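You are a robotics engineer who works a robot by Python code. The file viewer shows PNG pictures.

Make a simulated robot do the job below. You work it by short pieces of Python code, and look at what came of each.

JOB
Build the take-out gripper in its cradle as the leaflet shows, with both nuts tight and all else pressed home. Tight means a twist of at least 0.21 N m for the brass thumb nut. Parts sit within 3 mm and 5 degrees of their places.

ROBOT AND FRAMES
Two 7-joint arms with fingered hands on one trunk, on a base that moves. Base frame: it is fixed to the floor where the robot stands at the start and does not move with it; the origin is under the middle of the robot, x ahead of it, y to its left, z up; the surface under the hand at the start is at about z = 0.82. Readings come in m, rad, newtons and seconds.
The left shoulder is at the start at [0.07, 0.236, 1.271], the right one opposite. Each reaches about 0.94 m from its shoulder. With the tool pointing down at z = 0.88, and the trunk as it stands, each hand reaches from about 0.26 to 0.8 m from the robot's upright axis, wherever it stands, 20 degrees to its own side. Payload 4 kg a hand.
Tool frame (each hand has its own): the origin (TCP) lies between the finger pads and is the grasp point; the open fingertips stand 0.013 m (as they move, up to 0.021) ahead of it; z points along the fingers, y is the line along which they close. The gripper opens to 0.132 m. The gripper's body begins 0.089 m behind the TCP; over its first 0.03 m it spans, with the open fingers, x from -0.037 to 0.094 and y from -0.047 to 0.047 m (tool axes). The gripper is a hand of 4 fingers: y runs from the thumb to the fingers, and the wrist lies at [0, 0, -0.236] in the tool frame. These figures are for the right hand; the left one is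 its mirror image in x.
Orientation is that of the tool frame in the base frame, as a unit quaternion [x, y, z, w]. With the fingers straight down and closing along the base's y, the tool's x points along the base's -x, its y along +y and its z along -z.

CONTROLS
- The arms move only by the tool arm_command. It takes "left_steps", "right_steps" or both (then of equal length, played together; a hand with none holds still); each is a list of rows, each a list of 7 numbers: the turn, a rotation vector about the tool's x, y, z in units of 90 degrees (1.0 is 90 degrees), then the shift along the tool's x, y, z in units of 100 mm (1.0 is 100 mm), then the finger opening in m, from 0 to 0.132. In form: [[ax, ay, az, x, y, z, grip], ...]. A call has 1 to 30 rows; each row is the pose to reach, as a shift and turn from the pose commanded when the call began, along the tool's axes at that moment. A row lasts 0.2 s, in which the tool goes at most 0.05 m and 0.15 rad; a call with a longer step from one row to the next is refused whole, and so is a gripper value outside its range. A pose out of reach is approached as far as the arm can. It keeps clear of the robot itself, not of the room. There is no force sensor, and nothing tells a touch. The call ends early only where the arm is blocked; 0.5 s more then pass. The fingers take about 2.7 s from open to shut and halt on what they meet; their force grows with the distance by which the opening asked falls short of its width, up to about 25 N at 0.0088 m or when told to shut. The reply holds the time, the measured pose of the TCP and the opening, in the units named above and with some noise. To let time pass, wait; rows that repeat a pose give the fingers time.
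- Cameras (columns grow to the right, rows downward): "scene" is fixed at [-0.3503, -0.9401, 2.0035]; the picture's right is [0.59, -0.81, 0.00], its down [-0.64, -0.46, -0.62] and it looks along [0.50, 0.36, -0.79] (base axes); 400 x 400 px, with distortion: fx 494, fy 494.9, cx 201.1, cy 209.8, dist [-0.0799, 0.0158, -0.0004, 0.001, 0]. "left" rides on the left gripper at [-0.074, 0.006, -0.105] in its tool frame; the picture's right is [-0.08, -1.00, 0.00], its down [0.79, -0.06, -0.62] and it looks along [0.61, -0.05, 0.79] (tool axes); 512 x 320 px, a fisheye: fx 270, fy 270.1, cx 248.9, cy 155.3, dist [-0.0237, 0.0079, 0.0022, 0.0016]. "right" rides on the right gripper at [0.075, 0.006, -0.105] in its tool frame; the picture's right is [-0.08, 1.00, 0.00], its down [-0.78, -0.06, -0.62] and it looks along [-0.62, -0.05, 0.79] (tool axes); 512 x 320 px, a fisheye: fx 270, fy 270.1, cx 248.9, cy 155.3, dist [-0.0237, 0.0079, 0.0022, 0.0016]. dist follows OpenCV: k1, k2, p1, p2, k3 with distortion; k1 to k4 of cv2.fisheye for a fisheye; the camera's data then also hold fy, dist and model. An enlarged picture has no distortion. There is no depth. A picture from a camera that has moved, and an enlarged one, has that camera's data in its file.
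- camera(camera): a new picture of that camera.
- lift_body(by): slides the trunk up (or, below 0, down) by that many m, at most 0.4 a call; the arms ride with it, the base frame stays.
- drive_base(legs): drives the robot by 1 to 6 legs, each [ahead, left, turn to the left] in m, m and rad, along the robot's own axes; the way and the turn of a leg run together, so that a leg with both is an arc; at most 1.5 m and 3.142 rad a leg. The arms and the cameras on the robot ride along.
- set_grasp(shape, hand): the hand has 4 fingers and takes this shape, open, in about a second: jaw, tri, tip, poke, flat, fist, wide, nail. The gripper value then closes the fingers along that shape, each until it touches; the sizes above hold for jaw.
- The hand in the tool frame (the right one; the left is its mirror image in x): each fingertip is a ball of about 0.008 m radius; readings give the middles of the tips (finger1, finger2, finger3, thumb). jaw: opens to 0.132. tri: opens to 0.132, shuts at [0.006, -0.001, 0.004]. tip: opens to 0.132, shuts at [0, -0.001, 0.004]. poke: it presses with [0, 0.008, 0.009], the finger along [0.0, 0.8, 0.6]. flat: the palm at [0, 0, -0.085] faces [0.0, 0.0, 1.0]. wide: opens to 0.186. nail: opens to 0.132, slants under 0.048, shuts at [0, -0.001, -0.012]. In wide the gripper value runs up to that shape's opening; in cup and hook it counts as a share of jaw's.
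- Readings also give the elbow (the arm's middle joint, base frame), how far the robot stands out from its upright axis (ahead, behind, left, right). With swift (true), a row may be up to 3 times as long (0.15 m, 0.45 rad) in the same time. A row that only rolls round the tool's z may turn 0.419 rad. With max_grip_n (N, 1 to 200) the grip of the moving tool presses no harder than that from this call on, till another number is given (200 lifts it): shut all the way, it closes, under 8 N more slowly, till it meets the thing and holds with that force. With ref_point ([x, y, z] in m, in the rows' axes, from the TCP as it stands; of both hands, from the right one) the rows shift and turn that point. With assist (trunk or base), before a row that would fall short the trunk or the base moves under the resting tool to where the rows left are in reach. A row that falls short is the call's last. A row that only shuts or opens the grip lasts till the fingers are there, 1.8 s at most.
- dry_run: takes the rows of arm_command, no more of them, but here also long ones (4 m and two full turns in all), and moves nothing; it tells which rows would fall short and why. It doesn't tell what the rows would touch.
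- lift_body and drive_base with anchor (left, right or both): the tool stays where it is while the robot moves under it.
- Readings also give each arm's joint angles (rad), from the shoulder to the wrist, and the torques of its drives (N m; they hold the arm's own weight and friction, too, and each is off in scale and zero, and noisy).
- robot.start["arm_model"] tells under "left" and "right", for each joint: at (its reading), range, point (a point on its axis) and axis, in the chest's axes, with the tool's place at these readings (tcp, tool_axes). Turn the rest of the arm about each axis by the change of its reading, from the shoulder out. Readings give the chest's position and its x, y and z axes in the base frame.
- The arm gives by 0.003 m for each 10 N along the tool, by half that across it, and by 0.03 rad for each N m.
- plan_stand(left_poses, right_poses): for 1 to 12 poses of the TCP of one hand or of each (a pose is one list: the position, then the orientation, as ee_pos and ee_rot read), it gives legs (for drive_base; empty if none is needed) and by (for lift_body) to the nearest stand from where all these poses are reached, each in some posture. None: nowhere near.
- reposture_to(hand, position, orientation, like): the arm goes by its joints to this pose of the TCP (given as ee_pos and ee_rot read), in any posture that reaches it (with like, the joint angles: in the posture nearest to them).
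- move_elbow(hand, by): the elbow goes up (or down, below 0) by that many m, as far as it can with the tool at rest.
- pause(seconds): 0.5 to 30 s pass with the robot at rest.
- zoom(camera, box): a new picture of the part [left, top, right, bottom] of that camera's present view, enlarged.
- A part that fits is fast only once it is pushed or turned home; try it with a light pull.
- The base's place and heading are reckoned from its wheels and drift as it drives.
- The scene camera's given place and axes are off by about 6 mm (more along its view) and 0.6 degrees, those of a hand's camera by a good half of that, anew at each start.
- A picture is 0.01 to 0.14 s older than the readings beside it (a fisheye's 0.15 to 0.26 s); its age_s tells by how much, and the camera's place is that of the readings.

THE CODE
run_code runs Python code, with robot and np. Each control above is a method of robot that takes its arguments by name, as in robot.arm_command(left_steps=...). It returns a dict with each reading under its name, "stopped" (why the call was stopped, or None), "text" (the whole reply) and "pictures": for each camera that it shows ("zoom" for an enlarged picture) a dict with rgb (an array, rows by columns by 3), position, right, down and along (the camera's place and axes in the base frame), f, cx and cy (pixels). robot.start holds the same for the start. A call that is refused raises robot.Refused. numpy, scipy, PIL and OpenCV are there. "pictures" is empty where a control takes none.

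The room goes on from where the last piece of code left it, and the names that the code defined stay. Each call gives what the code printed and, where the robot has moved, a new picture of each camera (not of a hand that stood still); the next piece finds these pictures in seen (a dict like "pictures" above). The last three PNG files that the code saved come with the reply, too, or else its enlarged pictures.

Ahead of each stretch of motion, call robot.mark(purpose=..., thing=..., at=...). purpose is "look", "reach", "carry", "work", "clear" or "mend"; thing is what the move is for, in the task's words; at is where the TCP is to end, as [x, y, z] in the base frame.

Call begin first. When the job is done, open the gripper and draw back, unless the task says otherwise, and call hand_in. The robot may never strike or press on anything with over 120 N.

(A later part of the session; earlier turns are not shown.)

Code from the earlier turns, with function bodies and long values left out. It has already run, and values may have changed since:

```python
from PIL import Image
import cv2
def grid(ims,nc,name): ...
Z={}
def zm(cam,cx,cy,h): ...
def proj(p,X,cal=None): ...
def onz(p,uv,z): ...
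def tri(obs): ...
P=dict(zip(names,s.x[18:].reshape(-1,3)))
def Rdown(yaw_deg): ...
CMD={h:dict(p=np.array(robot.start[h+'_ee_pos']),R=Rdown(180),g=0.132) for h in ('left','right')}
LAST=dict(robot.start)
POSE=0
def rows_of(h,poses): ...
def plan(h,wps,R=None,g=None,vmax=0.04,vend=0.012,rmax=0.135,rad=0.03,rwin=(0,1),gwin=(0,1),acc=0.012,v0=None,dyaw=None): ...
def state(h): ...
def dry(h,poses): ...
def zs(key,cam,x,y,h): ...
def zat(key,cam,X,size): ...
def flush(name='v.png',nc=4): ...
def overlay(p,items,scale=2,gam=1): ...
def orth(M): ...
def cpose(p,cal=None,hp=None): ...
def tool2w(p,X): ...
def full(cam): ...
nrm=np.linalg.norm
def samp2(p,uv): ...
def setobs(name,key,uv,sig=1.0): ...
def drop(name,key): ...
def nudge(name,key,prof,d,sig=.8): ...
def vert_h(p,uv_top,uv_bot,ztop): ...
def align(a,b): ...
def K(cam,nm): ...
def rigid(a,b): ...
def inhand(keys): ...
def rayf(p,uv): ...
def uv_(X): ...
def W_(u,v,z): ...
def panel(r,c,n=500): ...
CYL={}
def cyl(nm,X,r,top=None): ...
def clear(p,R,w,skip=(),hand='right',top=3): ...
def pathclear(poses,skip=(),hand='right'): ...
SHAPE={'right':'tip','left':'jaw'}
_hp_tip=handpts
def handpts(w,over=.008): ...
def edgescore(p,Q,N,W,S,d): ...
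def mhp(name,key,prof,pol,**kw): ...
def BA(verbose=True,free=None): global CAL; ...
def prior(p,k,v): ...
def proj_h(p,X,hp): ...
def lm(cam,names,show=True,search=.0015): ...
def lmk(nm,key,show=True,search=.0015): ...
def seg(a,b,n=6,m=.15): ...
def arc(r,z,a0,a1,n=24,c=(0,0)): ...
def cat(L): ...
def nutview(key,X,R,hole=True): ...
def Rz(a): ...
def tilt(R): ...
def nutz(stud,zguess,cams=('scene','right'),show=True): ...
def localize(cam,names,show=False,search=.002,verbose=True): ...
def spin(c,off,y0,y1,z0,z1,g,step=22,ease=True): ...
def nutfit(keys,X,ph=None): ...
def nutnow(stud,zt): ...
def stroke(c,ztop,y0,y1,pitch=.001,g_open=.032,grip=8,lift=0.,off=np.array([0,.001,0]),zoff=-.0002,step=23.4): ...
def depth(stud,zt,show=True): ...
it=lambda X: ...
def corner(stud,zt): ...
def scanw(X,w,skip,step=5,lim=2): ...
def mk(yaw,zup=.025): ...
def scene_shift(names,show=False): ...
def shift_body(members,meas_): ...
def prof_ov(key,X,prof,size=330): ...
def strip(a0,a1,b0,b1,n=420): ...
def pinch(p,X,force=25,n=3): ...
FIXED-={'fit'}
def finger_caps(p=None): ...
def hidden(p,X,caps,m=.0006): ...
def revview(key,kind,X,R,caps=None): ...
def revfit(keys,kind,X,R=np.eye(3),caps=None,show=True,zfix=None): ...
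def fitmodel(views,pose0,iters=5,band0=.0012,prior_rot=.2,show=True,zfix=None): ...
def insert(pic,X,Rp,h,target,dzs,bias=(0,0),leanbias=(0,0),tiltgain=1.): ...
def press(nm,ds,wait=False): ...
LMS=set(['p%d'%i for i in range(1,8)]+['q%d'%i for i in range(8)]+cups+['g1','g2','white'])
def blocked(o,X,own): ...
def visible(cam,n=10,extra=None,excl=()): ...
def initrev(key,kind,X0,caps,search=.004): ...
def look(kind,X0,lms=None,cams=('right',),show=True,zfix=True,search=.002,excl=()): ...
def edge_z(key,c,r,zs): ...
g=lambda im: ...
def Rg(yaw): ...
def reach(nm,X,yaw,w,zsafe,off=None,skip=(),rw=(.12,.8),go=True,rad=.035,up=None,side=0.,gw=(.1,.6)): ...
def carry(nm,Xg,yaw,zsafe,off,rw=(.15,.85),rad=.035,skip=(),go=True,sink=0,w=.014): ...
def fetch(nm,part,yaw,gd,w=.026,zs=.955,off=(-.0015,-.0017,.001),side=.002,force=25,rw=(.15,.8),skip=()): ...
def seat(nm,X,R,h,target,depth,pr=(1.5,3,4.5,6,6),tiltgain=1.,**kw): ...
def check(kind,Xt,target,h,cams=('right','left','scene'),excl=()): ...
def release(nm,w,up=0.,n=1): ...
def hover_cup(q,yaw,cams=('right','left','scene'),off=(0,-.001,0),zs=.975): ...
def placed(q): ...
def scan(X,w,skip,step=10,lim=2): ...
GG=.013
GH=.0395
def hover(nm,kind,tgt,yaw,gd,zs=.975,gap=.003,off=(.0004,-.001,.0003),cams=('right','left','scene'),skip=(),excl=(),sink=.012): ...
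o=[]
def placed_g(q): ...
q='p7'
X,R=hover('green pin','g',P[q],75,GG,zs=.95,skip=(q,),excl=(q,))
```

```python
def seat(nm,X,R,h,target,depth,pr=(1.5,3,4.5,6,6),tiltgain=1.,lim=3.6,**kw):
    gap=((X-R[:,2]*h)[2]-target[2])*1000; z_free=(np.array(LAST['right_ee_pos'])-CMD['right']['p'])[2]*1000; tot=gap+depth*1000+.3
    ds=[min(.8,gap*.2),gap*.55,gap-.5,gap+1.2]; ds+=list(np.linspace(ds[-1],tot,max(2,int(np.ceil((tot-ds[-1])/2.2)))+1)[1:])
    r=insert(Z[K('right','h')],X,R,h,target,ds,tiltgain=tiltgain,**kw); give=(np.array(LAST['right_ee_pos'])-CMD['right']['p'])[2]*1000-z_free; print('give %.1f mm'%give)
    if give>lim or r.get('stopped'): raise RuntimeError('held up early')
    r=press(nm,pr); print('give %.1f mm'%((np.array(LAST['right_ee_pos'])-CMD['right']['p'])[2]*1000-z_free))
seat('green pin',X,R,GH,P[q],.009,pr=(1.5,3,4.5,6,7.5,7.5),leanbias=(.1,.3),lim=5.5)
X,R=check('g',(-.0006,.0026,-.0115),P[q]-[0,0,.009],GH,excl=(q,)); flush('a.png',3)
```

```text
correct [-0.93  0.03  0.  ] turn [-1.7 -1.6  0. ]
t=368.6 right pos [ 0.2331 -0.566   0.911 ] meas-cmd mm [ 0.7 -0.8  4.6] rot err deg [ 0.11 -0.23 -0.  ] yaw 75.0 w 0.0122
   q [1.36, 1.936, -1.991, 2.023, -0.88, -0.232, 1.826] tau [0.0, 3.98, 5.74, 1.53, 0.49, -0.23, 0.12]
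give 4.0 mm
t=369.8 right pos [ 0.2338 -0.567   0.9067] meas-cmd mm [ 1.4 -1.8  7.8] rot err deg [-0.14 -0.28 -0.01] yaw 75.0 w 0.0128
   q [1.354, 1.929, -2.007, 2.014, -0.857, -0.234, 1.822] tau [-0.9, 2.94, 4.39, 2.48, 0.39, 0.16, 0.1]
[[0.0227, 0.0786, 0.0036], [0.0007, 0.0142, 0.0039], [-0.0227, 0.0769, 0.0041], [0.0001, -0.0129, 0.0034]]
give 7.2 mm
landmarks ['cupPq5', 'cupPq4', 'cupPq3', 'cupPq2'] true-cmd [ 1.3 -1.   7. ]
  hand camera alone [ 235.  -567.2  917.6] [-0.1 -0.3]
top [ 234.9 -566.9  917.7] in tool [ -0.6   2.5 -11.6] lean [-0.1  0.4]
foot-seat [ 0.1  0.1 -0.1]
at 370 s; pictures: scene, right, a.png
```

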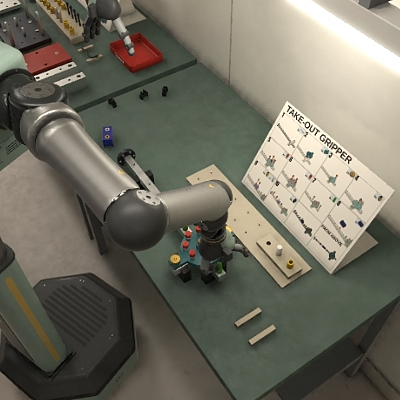

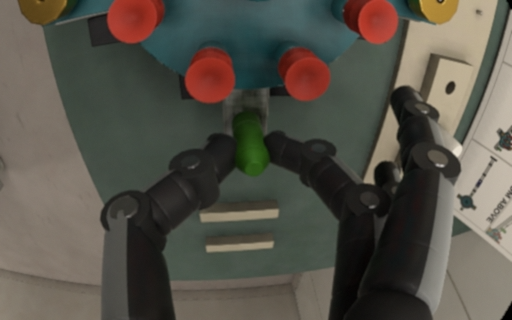

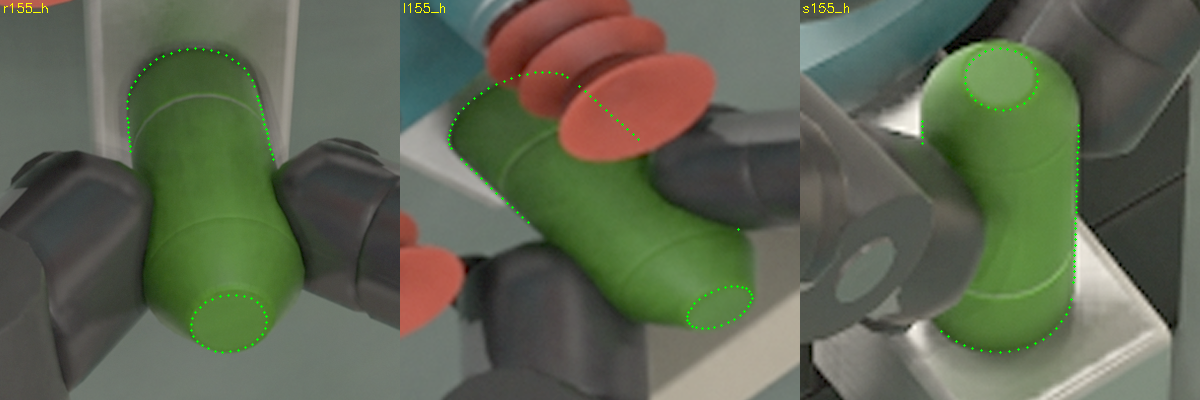

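```python
import inspect
placed_g('p7'); release('green pin',.025,up=.007)
state('right')
f=full('scene'); Image.fromarray(cv2.resize(f['rgb'],(1000,1000),interpolation=cv2.INTER_CUBIC)).save('s.png')
Xb=(P['blkY']+P['blkW'])/2-[0,0,.018]
a=zat(K('scene','blk'),'scene',Xb,.07); b=zat(K('left','blk'),'left',Xb,.07); print(a.shape,b.shape)
grid([cv2.resize(a,None,fx=2,fy=2,interpolation=cv2.INTER_CUBIC),cv2.resize(b,None,fx=2,fy=2,interpolation=cv2.INTER_CUBIC)],2,'b.png')
```

```text
open 0.0256 [[0.0235, 0.1018, -0.0113], [-0.0003, 0.0214, 0.0055], [-0.0233, 0.1009, -0.0107], [0.0009, -0.022, 0.0033]]
t=371.5 right pos [ 0.2341 -0.567   0.9067] meas-cmd mm [ 1.7 -1.8  0.8] rot err deg [ 0.04 -0.14 -0.01] yaw 75.0 w 0.0256
   q [1.351, 1.93, -2.002, 2.019, -0.862, -0.234, 1.826] tau [0.68, 5.33, 7.04, 2.16, 0.22, -0.23, 0.15]
(400, 400, 3) (512, 512, 3)
at 371 s; pictures: scene, right, s.png
```

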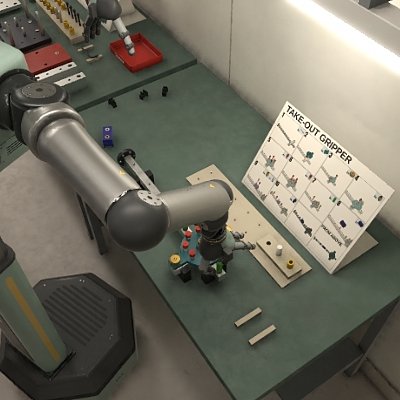

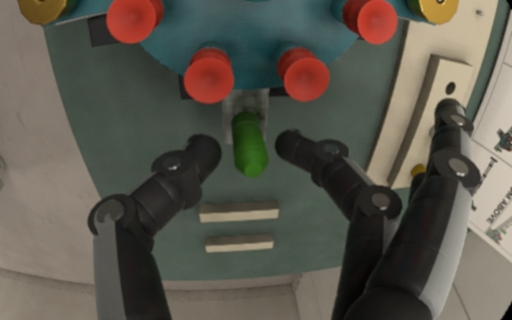

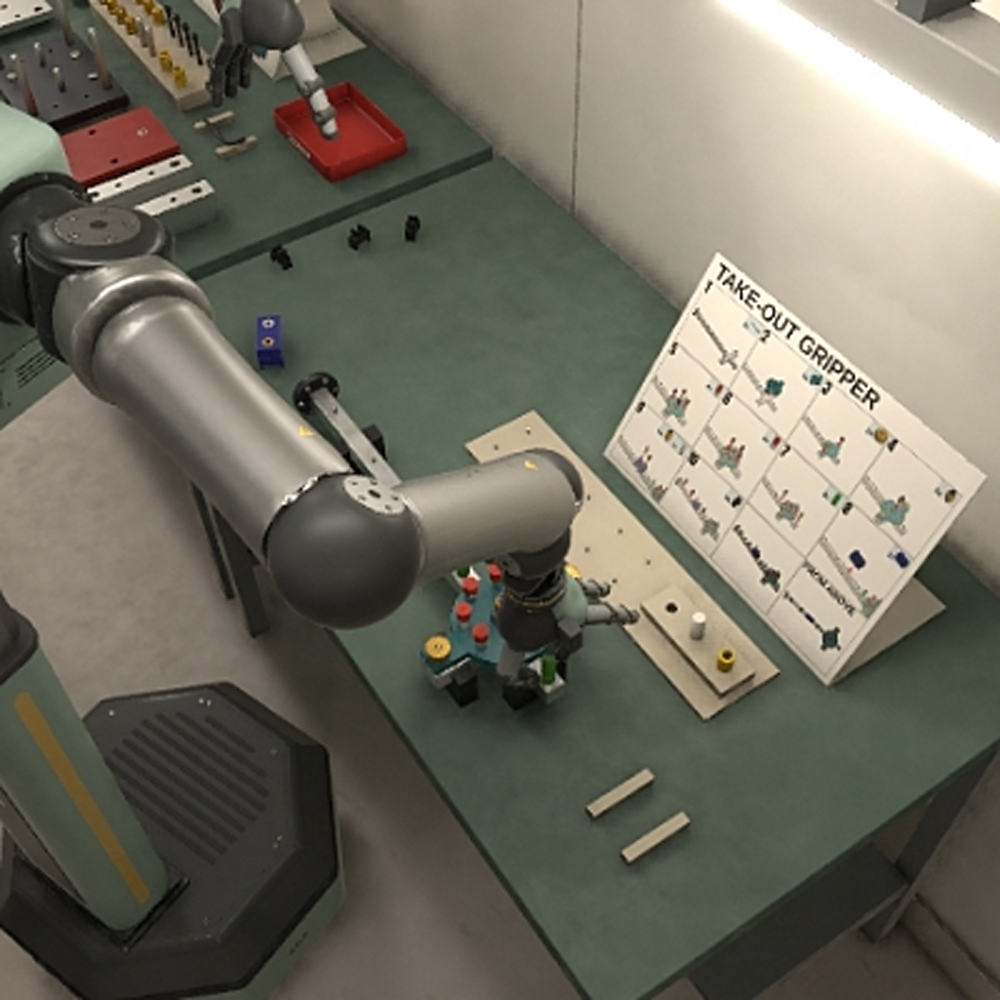

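View b.png

```text
The path b.png is not an absolute path, it should start with `/`. Maybe you meant /b.png?
```

```python
import os; print(os.getcwd())
ims=[]
for (x,y,h) in [(348,232,22),(258,186,18),(280,203,18),(303,224,18),(325,248,18)]:
    ims.append(cv2.resize(zm('scene',x,y,h)['rgb'],(520,520),interpolation=cv2.INTER_CUBIC))
grid(ims,3,'l.png')
f=full('left'); Image.fromarray(cv2.resize(f['rgb'],None,fx=2.5,fy=2.5,interpolation=cv2.INTER_CUBIC)).save('s.png')
grid([cv2.resize(a,(800,800),interpolation=cv2.INTER_CUBIC),cv2.resize(b,(800,800),interpolation=cv2.INTER_CUBIC)],2,'b2.png')
```

```text
/workdir/runs/start0
at 371 s; pictures: l.png, s.png, b2.png
```

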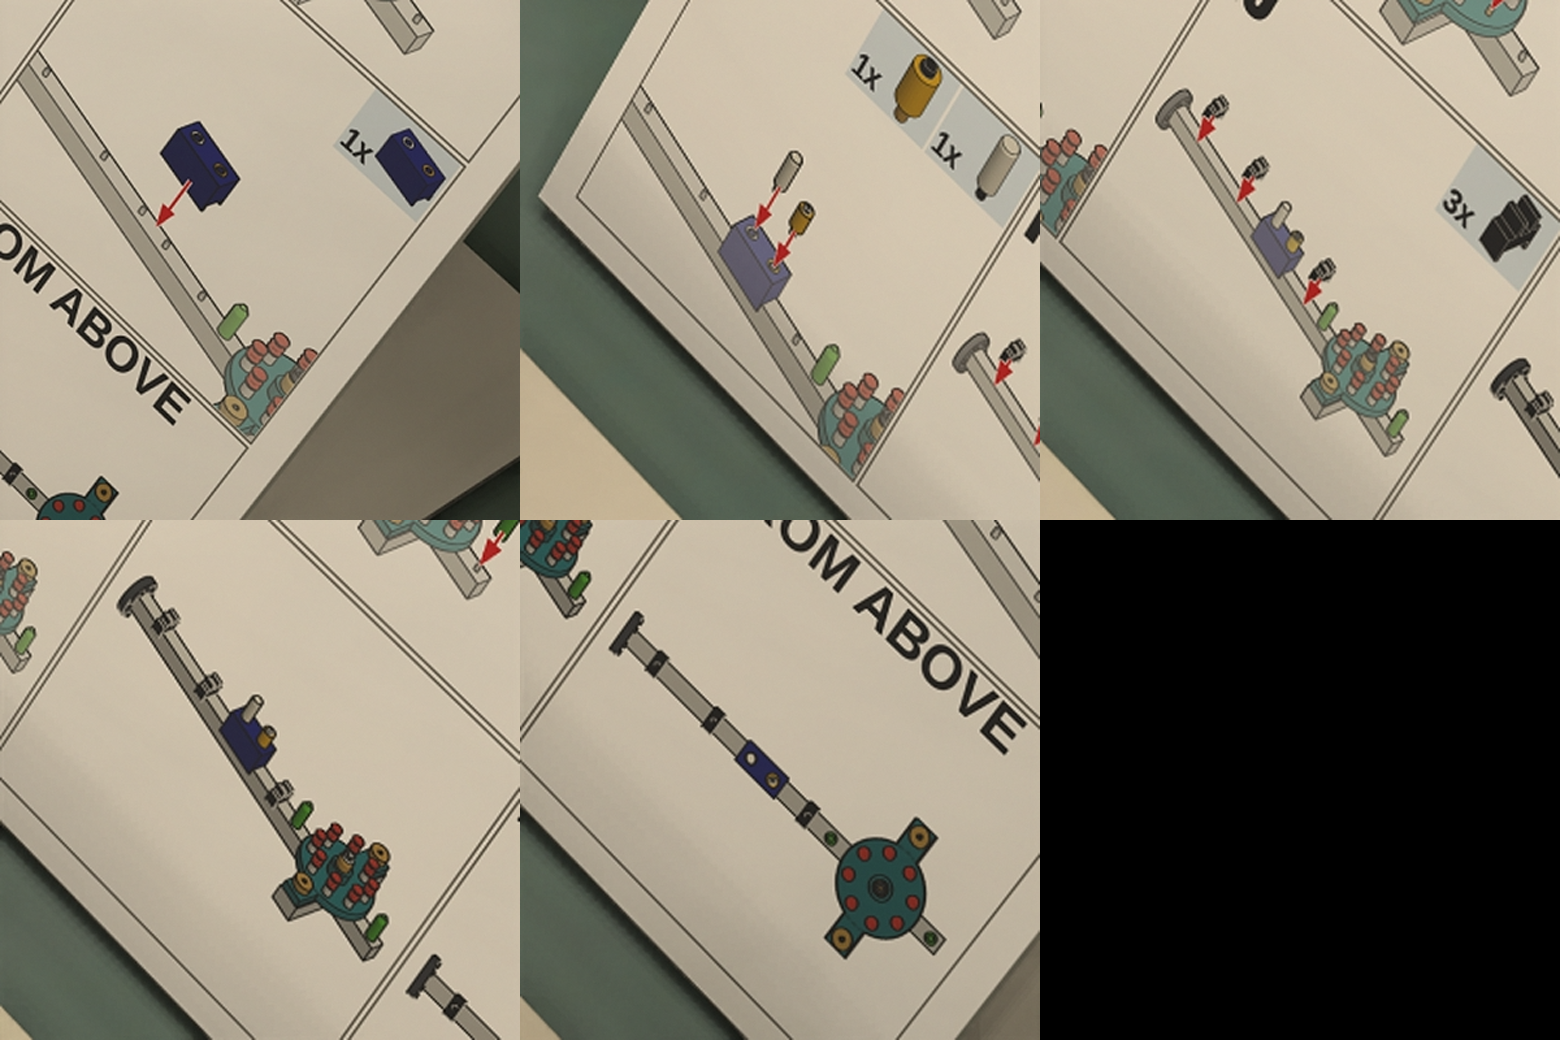

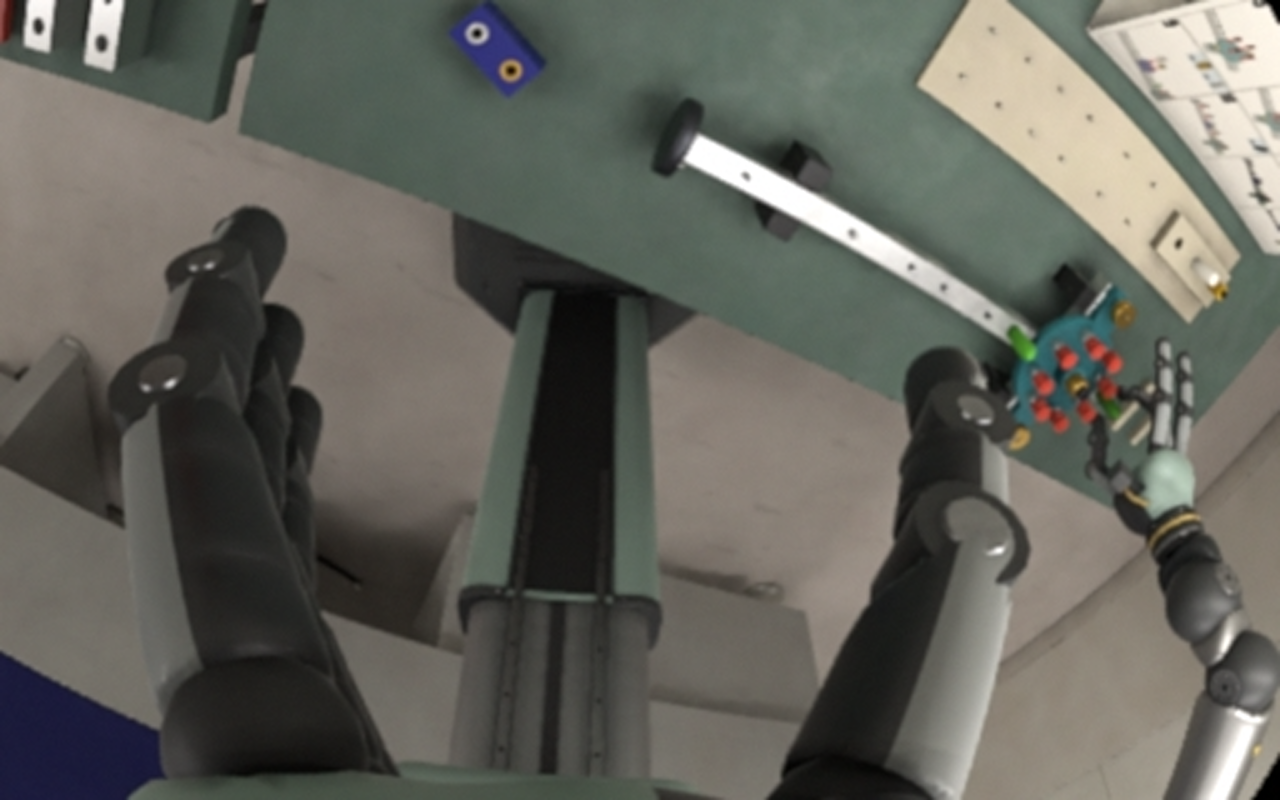

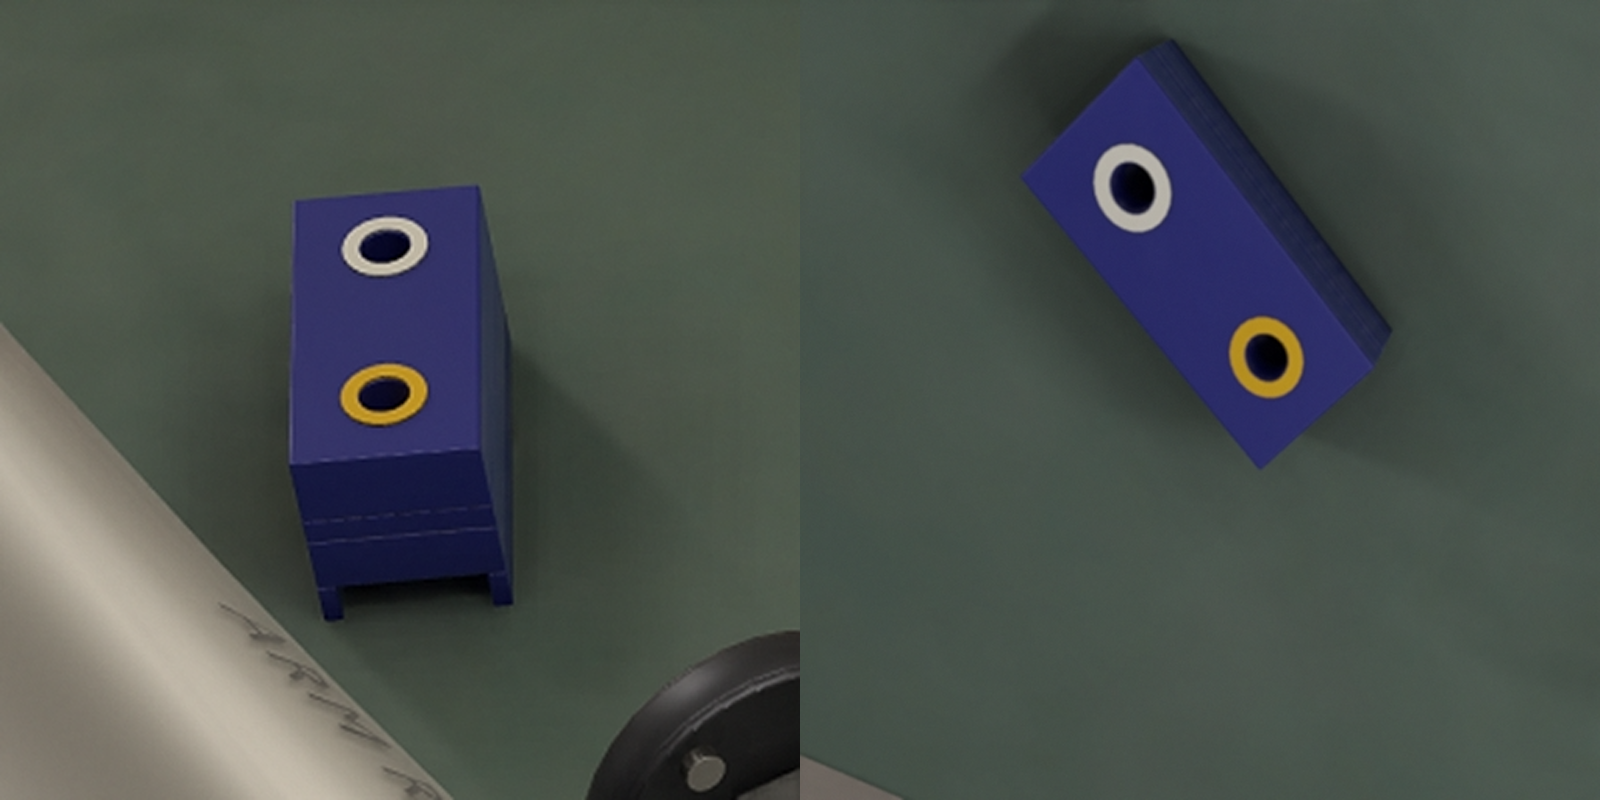

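```python
localize('left',['p1','p2','p3','p4','p5','gPp6']+['cupPq0','cupPq3'],search=.0012)
ps,pl=Z[K('scene','blk')],Z[K('left','blk')]
S=lambda x,y:((x+.5)/2-.5,(y+.5)/2-.5); L=lambda x,y:((x-800+.5)*512/800-.5,(y+.5)*512/800-.5)
cs={'farL':(S(296,201),L(1022,178)),'farR':(S(479,186),L(1140,56)),'nearR':(S(479,449),L(1374,368)),'nearL':(S(290,464),L(1261,469)),'W':(S(385,246),L(1132,188)),'Y':(S(384,394),L(1267,357)),'botR':(S(513,604),L(1392,329))}
B={}
for k,(a_,b_) in cs.items():
    X,e=tri([(ps,a_),(pl,b_)]); B[k]=X; print(k,np.round(X*1000,1),e)
print('len',nrm(B['farL']-B['nearL']),nrm(B['farR']-B['nearR']),'wid',nrm(B['farL']-B['farR']),nrm(B['nearL']-B['nearR']),'ports',nrm(B['W']-B['Y']))
ims=[]
for (x,y) in [(113,103),(144,95),(165,91)]:
    ims.append(cv2.resize(zs(K('scene',f'c{x}'),'scene',x,y,8),(520,520),interpolation=cv2.INTER_CUBIC))
ims=[np.clip(255*(i/255.)**.55,0,255).astype(np.uint8) for i in ims]
ims.append(cv2.resize(zm('scene',293,200,6)['rgb'],(520,520),interpolation=cv2.INTER_CUBIC))
ims.append(cv2.resize(zm('scene',276,191,6)['rgb'],(520,520),interpolation=cv2.INTER_CUBIC))
ims.append(cv2.resize(zm('scene',315,239,7)['rgb'],(520,520),interpolation=cv2.INTER_CUBIC))
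grid(ims,3,'l.png')
```

```text
('left', 156) true-cmd [-0.1 -0.4  0.5] mrad [ 4.   1.8 -0.5] res mm {'p1': np.float64(0.12), 'p2': np.float64(0.01), 'p3': np.float64(0.05), 'p4': np.float64(0.06), 'p5': np.float64(0.06), 'cupPq0': np.float64(0.31), 'cupPq3': np.float64(0.05)}
farL [492.6  97.7 859. ] [0.37, 0.37]
farR [514.4  73.8 858.6] [0.08, 0.08]
nearR [464.2  29.  858.7] [0.2, 0.2]
nearL [442.8  52.8 858.8] [0.07, 0.07]
W [492.6  76.4 859.4] [0.19, 0.19]
Y [464.6  50.9 859.5] [0.07, 0.07]
botR [464.8  29.1 821.2] [0.16, 0.16]
len 0.06705035880780805 0.06729202798047311 wid 0.03242993110097195 0.03211022426834861 ports 0.037924357002416316
at 371 s; pictures: l.png
```

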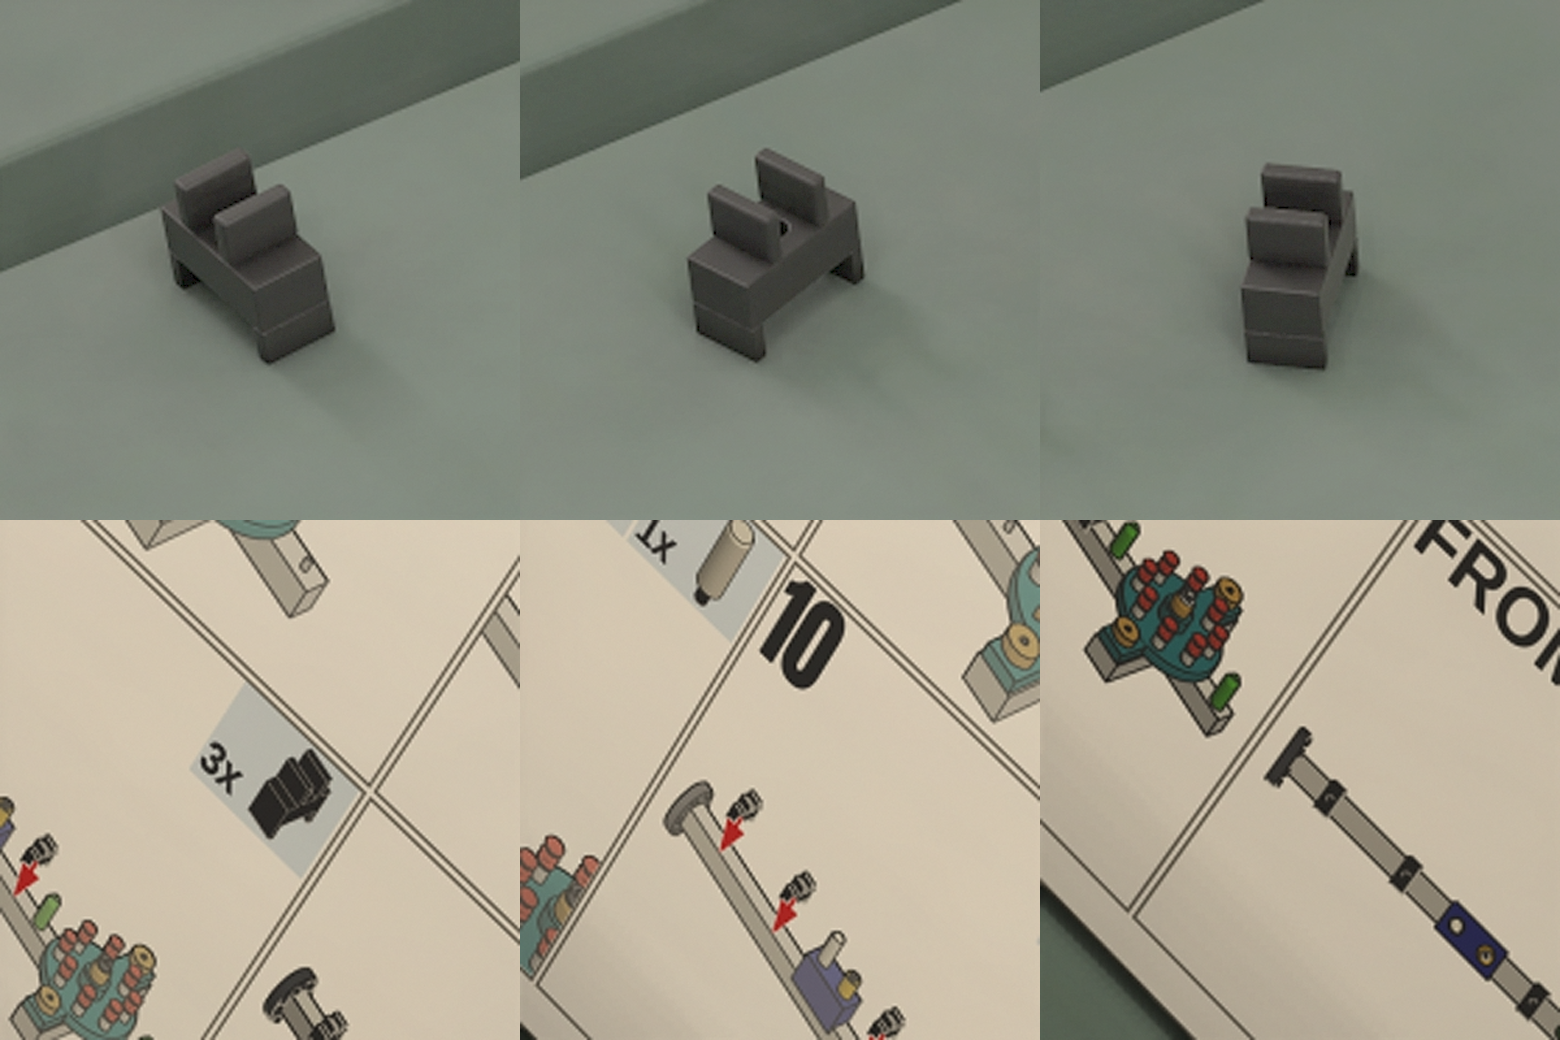

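```python
import types
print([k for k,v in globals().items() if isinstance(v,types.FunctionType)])
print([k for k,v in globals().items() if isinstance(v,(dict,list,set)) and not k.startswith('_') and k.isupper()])
print({k:v for k,v in LAST.items() if k!='text'})
for j in robot.start['arm_model']['left'].items(): print(j)
```

```text
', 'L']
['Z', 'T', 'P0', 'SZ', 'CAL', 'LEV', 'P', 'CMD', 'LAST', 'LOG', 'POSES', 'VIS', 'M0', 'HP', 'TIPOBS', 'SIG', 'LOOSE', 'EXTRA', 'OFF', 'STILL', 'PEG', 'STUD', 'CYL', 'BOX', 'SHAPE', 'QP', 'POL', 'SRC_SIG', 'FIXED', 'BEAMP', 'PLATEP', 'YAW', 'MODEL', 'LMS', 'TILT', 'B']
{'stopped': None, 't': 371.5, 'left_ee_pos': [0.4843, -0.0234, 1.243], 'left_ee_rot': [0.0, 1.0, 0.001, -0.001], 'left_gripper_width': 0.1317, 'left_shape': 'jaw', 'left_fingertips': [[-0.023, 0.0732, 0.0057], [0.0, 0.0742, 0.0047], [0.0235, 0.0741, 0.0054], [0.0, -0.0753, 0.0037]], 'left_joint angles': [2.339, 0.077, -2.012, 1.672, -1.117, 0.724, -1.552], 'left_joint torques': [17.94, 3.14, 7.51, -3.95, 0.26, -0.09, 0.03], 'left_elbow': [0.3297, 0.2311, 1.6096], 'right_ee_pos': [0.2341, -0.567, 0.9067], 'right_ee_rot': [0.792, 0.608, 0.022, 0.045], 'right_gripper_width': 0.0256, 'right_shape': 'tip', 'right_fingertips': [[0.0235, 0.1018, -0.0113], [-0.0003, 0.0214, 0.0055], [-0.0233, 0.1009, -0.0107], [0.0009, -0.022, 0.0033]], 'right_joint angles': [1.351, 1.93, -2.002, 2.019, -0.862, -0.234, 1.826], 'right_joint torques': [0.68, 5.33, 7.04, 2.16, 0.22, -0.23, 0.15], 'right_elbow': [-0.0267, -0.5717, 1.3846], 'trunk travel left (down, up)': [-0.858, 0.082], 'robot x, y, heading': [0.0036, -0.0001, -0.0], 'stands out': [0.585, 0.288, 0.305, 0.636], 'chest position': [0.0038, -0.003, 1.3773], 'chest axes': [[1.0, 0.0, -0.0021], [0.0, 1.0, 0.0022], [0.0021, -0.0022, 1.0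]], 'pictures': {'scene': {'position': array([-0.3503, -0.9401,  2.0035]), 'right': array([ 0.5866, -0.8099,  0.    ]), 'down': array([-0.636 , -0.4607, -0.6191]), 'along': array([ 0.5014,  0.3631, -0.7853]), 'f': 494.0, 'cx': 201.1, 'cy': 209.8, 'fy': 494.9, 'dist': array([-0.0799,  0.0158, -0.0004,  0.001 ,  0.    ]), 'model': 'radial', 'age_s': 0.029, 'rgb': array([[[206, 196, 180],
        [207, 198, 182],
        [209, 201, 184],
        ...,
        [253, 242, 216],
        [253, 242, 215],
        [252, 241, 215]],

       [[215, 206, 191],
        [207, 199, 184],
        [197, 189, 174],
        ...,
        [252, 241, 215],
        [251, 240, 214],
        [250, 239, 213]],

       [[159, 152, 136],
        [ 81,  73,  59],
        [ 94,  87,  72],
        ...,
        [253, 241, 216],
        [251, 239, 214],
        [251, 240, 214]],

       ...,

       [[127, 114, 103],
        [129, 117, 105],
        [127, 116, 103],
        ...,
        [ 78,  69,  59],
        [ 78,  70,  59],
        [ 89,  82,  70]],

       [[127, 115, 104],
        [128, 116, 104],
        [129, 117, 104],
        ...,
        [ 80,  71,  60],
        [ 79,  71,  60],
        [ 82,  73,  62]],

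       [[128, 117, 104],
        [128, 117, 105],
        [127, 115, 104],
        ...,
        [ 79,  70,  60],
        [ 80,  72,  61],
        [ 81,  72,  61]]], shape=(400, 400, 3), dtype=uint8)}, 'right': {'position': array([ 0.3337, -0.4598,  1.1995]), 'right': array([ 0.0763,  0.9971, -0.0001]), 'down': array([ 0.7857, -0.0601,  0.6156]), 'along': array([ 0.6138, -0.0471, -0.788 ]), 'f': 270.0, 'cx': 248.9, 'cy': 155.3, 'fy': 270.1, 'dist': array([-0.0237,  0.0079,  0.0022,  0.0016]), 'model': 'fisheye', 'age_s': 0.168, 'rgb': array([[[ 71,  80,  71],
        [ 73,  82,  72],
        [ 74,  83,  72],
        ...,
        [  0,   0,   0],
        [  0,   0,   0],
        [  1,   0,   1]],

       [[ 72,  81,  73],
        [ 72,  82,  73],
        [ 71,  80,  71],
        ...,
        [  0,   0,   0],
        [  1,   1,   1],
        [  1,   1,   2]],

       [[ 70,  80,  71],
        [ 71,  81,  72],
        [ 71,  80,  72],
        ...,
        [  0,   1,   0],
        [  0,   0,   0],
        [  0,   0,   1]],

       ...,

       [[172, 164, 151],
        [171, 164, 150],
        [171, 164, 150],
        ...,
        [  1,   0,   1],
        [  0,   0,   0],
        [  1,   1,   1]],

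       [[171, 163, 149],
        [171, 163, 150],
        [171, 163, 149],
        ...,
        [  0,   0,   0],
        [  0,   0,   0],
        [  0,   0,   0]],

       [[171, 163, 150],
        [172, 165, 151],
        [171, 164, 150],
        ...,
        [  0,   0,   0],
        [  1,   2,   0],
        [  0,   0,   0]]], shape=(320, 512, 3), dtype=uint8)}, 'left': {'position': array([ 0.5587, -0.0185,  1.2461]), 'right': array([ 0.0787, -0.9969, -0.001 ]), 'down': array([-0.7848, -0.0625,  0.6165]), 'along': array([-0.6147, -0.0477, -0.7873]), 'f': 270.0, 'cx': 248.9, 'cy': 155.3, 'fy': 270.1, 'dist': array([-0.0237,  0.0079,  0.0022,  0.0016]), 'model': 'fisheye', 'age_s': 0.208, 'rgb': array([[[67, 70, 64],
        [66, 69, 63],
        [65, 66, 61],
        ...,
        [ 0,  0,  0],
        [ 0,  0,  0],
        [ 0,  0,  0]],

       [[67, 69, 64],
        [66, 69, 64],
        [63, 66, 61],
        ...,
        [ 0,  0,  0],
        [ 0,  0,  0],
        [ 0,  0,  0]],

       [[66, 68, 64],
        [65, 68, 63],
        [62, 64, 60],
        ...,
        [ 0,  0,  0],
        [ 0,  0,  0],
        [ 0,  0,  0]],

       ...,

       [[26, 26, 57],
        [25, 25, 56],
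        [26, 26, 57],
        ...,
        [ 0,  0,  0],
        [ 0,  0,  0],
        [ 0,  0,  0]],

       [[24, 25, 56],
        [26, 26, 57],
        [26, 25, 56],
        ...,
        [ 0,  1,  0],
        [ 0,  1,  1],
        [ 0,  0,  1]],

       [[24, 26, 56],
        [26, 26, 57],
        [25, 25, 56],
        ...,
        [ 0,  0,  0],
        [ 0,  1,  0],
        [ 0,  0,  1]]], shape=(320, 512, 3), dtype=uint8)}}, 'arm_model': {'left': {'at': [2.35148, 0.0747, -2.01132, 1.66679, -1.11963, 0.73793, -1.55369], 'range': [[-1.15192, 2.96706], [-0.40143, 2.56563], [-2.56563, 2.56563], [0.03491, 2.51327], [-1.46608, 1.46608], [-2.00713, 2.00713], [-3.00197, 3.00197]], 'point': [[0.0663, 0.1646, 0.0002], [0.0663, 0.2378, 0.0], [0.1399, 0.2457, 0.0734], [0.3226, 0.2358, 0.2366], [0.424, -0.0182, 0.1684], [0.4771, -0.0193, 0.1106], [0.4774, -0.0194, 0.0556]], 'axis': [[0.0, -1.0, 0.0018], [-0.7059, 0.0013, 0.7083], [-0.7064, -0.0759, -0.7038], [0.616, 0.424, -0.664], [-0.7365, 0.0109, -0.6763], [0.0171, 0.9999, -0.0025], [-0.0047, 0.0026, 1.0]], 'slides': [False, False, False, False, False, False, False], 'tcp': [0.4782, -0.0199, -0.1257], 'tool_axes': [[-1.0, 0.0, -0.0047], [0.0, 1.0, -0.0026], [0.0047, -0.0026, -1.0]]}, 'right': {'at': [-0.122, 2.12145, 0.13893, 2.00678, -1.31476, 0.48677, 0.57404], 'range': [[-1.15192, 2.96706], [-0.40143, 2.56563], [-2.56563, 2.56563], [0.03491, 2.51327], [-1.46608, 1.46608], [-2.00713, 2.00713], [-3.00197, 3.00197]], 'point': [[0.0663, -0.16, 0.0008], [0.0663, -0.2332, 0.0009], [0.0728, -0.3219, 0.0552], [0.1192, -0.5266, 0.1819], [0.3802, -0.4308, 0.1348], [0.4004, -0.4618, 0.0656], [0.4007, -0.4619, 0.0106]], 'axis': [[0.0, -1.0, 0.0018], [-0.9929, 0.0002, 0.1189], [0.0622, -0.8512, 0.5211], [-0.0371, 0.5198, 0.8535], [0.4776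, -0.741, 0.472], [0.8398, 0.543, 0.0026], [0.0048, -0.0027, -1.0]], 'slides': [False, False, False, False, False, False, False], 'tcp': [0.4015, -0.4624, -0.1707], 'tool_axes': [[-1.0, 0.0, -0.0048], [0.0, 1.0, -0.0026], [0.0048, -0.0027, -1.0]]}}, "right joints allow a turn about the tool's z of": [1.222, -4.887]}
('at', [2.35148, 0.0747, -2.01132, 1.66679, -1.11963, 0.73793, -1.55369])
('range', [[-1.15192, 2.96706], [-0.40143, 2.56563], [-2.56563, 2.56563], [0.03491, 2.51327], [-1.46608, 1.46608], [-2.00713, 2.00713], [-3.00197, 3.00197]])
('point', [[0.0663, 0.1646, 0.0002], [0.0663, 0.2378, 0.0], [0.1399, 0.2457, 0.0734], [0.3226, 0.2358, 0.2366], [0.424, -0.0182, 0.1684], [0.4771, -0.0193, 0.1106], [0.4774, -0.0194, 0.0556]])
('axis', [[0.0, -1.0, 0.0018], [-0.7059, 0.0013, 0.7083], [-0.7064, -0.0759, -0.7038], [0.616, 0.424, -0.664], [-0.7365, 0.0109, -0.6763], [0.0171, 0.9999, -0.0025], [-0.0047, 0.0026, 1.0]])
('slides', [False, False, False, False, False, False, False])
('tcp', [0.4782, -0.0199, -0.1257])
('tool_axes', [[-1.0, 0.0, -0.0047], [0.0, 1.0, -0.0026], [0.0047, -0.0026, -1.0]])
at 371 s; pictures: none, as the robot has not moved
```

```python
def handpts_h(w,hand,over=.008):
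    if SHAPE[hand]=='tip': return _hp_tip(w)
    S=list(_hp_tip(w,spare=False))
    for x in (-.023,.023):
        f=np.array([x,w/2+.007,.0048])
        for a,b,ra,rb in [(f,f+[0,.016,-.018],.008,.0105),(f+[0,.016,-.018],f+[0,.026,-.049],.0105,.012)]:
            S+=[np.r_[a+(b-a)*s,ra+(rb-ra)*s] for s in np.linspace(0,1,6)]
    return np.array(S)
exec(inspect.getsource(clear).replace('S=handpts(w)','S=handpts_h(w,hand)'))
def caps_of(f):
    tips=f['tips']; caps=[]
    def fing(a): return [(a,a+[0,.016,-.018],.0078),(a+[0,.016,-.018],a+[0,.026,-.049],.011),(a+[0,.026,-.049],np.array([a[0],.03,-.09]),.012)]
    caps+=fing(tips[1])
    a=tips[3]; caps+=[(a,a+[0,-.011,-.019],.0095),(a+[0,-.011,-.019],a+[0,-.031,-.046],.012),(a+[0,-.031,-.046],np.array([0,-.03,-.09]),.013)]
    for a in (tips[0],tips[2]):
        if SHAPE[f['cam']]=='tip': b=np.array([a[0],.058+(a[1]-.078)*.3,-.055]); caps+=[(a,b,.0115),(b,np.array([a[0],.035,-.09]),.012)]
        else: caps+=fing(a)
    caps+=[(np.array([0,0,-.125]),np.array([0,0,-.26]),.046)]
    return [(tool2w(f,a),tool2w(f,b),r) for a,b,r in caps]
def sph(p,Xt,r,n=48):
    o=cpose(p)[0]; C=tool2w(p,Xt); d=(C-o)/nrm(C-o); e1=np.cross(d,[0,0,1.]); e1/=nrm(e1); e2=np.cross(d,e1); a=np.linspace(0,2*np.pi,n,endpoint=False)
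    return C+r*(np.cos(a)[:,None]*e1+np.sin(a)[:,None]*e2)
f=full('left'); ims=[]
for i in range(4):
    k=K('left',f'tip{i}'); zat(k,'left',tool2w(f,f['tips'][i]),.02); ims.append(overlay(Z[k],[(sph(Z[k],f['tips'][i],.008),(0,255,0))],scale=1,gam=.6))
grid(ims,4,'t.png')
Bc=(B['farL']+B['farR']+B['nearL']+B['nearR'])/4; d=B['farL']+B['farR']-B['nearL']-B['nearR']; Bh=np.degrees(np.arctan2(d[1],d[0])); print(Bc,Bh,uv_(Bc))
G=np.r_[Bc[:2],.8605-.013]; R=Rdown(Bh+180); tg=G-R@[0,0,.0045]
pl=plan('left',[np.r_[tg[:2],.98],tg],R,.056,rwin=(0,.7),gwin=(0,.75),rmax=.14,rad=.08,vend=.005,v0=.008,vmax=.042,acc=.009)
dry('left',pl)
T34=(P['p3']+P['p4'])/2; print(T34, np.degrees(np.arctan2(*(P['p3']-P['p4'])[1::-1])))
print(robot.dry_run(left_steps=rows_of('left',[(tg,R,.056),(tg+[0,0,.11],R,.056),(T34+[0,0,.08],Rdown(249.07),.056),(T34+[0,0,.002],Rdown(249.07),.056)]))['text'])
```

```text
[0.4785 0.0633 0.8588] 41.9034369311771 [591.2   3.1 858.8]
14 rows: every row is in reach
left fingertips at the last pose, as now bent (base frame): [[0.445, 0.135, 0.848], [0.428, 0.12, 0.848], [0.411, 0.105, 0.848], [0.528, 0.008, 0.849]]
[ 0.3375 -0.2974  0.8873] 69.17344794254387
left hand would fall short: row 3, 4 (row 3: joint 2, 5 at its end (1 is at the shoulder); short by 0.091 m and 0.105 rad; no clear posture reaches the last pose from here; it does with the base 0.0 m ahead and -0.1 to the left; it does with the tool turned by [-0.471, -0.209, 0.0] rad about the base axes; with assist the robot looks for a place from which the rows are in reach)
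left fingertips at the last pose, as now bent (base frame): [[0.275, -0.248, 0.886], [0.267, -0.269, 0.886], [0.259, -0.291, 0.886], [0.407, -0.323, 0.887]]
at 371 s; pictures: scene
```

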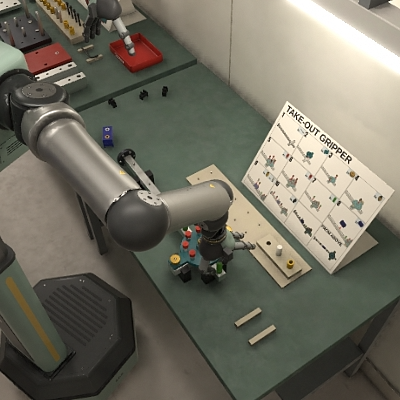

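```python
cpx={'c113':dict(b=[(268,363),(335,329),(181,289)],t=[(257,289),(321,257),(162,206)],ft=[(222,226),(290,193),(182,188),(247,157)]),
     'c144':dict(b=[(239,361),(178,331),(344,280)],t=[(229,288),(168,259),(336,201)],ft=[(252,221),(189,193),(298,184),(236,156)]),
     'c165':dict(b=[(286,368),(207,361),(317,273)],t=[(281,292),(202,288),(313,193)],ft=[(284,225),(205,220),(299,181),(222,174)])}
CL={}
for i,(k,d) in enumerate(cpx.items()):
    p=Z[K('scene',k)]; s=lambda q:((q[0]+.5)*400/520-.5,(q[1]+.5)*400/520-.5)
    b_=[onz(p,s(q),.8215) for q in d['b']]
    hs=[]
    for q,X in zip(d['t'],b_):
        zz=np.arange(0,.03,.0001); e=nrm(proj(p,X+zz[:,None]*[0,0,1])-s(q),axis=1); hs.append(zz[e.argmin()])
    c=(b_[1]+b_[2])/2; ax=b_[2]-b_[0]; hd=np.degrees(np.arctan2(ax[1],ax[0])); CL[i+1]=(c,hd)
    print(k,np.round(c*1000,1),'heading %.1f'%hd,'len %.1f wid %.1f'%(nrm(ax)*1000,nrm(b_[1]-b_[0])*1000),'h',np.round(np.array(hs)*1000,1))
f=full('scene')
p0={**zm('scene',100,270,70),'pose':POSE}
Image.fromarray(cv2.resize(np.clip(255*(p0['rgb']/255.)**.6,0,255).astype(np.uint8),(800,800),interpolation=cv2.INTER_CUBIC)).save('s.png')
grid(ims,4,'t2.png')
```

```text
c113 [629.4 181.1 821.5] heading 76.7 len 29.5 wid 15.5 h [17.9 17.6 20.4]
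c144 [732.4 114.8 821.5] heading -2.1 len 31.0 wid 15.7 h [17.8 17.6 19.2]
c165 [793.9  61.5 821.5] heading 26.2 len 29.9 wid 15.9 h [18.5 17.8 19.4]
at 371 s; pictures: s.png
```

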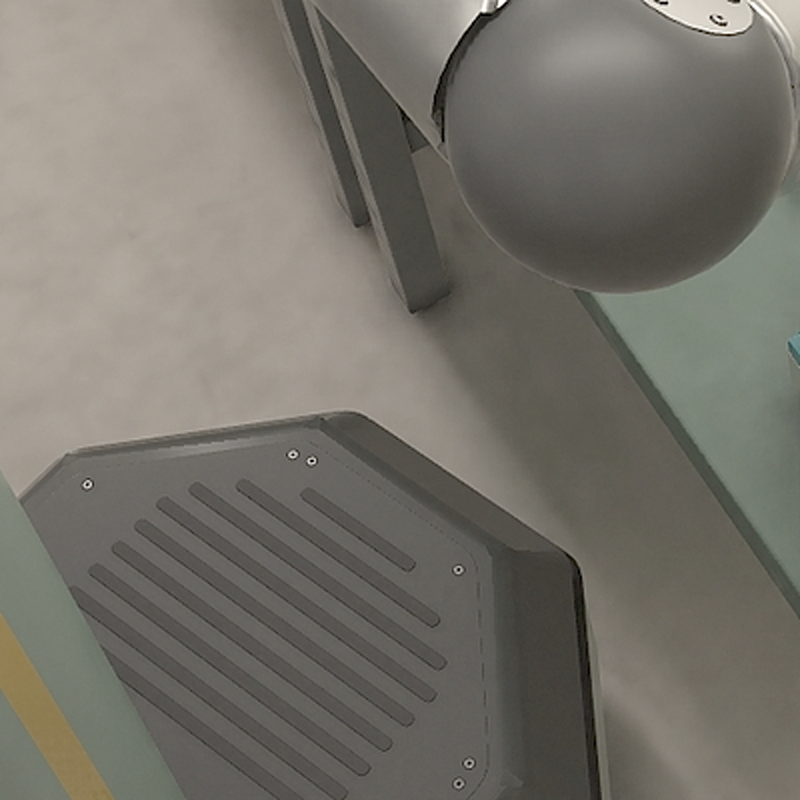

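```python
print('leg foot',onz(p0,(206,156),0.),onz(p0,(225,147),0.))
def test(th,dx,dy,dz,verbose=False):
    M=Rz(-th); tf=lambda X,R:(M@(np.array(X)-[dx,dy,dz]),M@R)
    Ls=[(tg,Rdown(222)),(tg+[0,0,.11],Rdown(230)),(T34+[0,0,.08],Rdown(249)),(T34+[0,0,.002],Rdown(249))]
    cl=[]
    for i,yaw,pg in [(1,346.7,'p5'),(2,268,'p2'),(3,296,'p1')]:
        c=CL[i][0]; cl+=[(c+[0,0,.12],Rg(yaw)),(c+[0,0,.014],Rg(yaw)),(c+[0,0,.12],Rg(yaw)),(P[pg]+[0,0,.08],Rg(249)),(P[pg]+[0,0,-.005],Rg(249))]
    Rs=[(P['white']+[0,0,.08],Rg(75)),(P['white']+[0,0,-.01],Rg(75)),(P['p3']+[0,0,.1],Rg(75)),(P['p3']+[0,0,.04],Rg(75)),(P['yel']+[0,0,-.01],Rg(75)),(P['p4']+[0,0,.03],Rg(75))]
    out=[]
    for h,Lq in (('left',Ls),('left',cl[:5]),('left',cl[5:]),('right',Rs)):
        try: t=robot.dry_run(**{h+'_steps':rows_of(h,[(*tf(X,R),.05) for X,R in Lq])})['text'].split('\n')[0]
        except robot.Refused as e: t='REF '+str(e)
        out.append(t[:170])
    print((th,dx,dy,dz)); [print('    ',o) for o in out]
print(Rz(90)@[1,0,0])
for a_ in [(-25,0,0,-.1),(-30,0,0,-.1),(-35,0,0,-.1),(-25,.05,0,0),(-25,.04,-.02,-.05)]: test(*a_)
```

```text
leg foot [0.4304 0.2436 0.    ] [0.4634 0.2292 0.    ]
[0. 1. 0.]
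(-25, 0, 0, -0.1)
     every row is in reach
     left hand would fall short: row 1, 2, 3, 4 (row 1: joint 3, 7 at its end (1 is at the shoulder); short by 0.273 m and 1.606 rad; the last pose is in reach with the trunk 
     left hand would fall short: row 7 (row 7: joint 3 at its end (1 is at the shoulder); short by 0.035 m and 0.0 rad; another posture of the arm reaches the last pose; with 
     every row is in reach
(-30, 0, 0, -0.1)
     every row is in reach
     left hand would fall short: row 1, 2, 3, 4 (row 1: joint 3, 7 at its end (1 is at the shoulder); short by 0.293 m and 1.553 rad; another posture of the arm reaches the la
     every row is in reach
     right hand would fall short: row 3, 4, 5, 6 (row 3: the arm would meet the other arm; short by 0.098 m and 0.0 rad; another posture of the arm reaches the last pose; with
(-35, 0, 0, -0.1)
     every row is in reach
     left hand would fall short: row 1, 2, 3, 4, 5 (row 1: joint 3, 7 at its end (1 is at the shoulder); short by 0.312 m and 1.501 rad; another posture of the arm reaches the
     every row is in reach
     right hand would fall short: row 3, 4, 5, 6 (row 3: the arm would meet the other arm; short by 0.14 m and 0.0 rad; the last pose is in reach with the trunk moved by -0.6 
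(-25, 0.05, 0, 0)
     every row is in reach
     left hand would fall short: row 1, 2, 3, 4, 5 (row 1: joint 3, 7 at its end (1 is at the shoulder); short by 0.283 m and 1.571 rad; no clear posture reaches the last pose
     every row is in reach
     every row is in reach
(-25, 0.04, -0.02, -0.05)
     every row is in reach
     left hand would fall short: row 1, 2, 3, 4 (row 1: joint 3, 7 at its end (1 is at the shoulder); short by 0.282 m and 1.588 rad; another posture of the arm reaches the la
     every row is in reach
     right hand would fall short: row 3, 4 (row 3: joint 5, 7 at its end (1 is at the shoulder); short by 0.023 m and 0.0 rad; another posture of the arm reaches the last pose
at 371 s; pictures: scene
```

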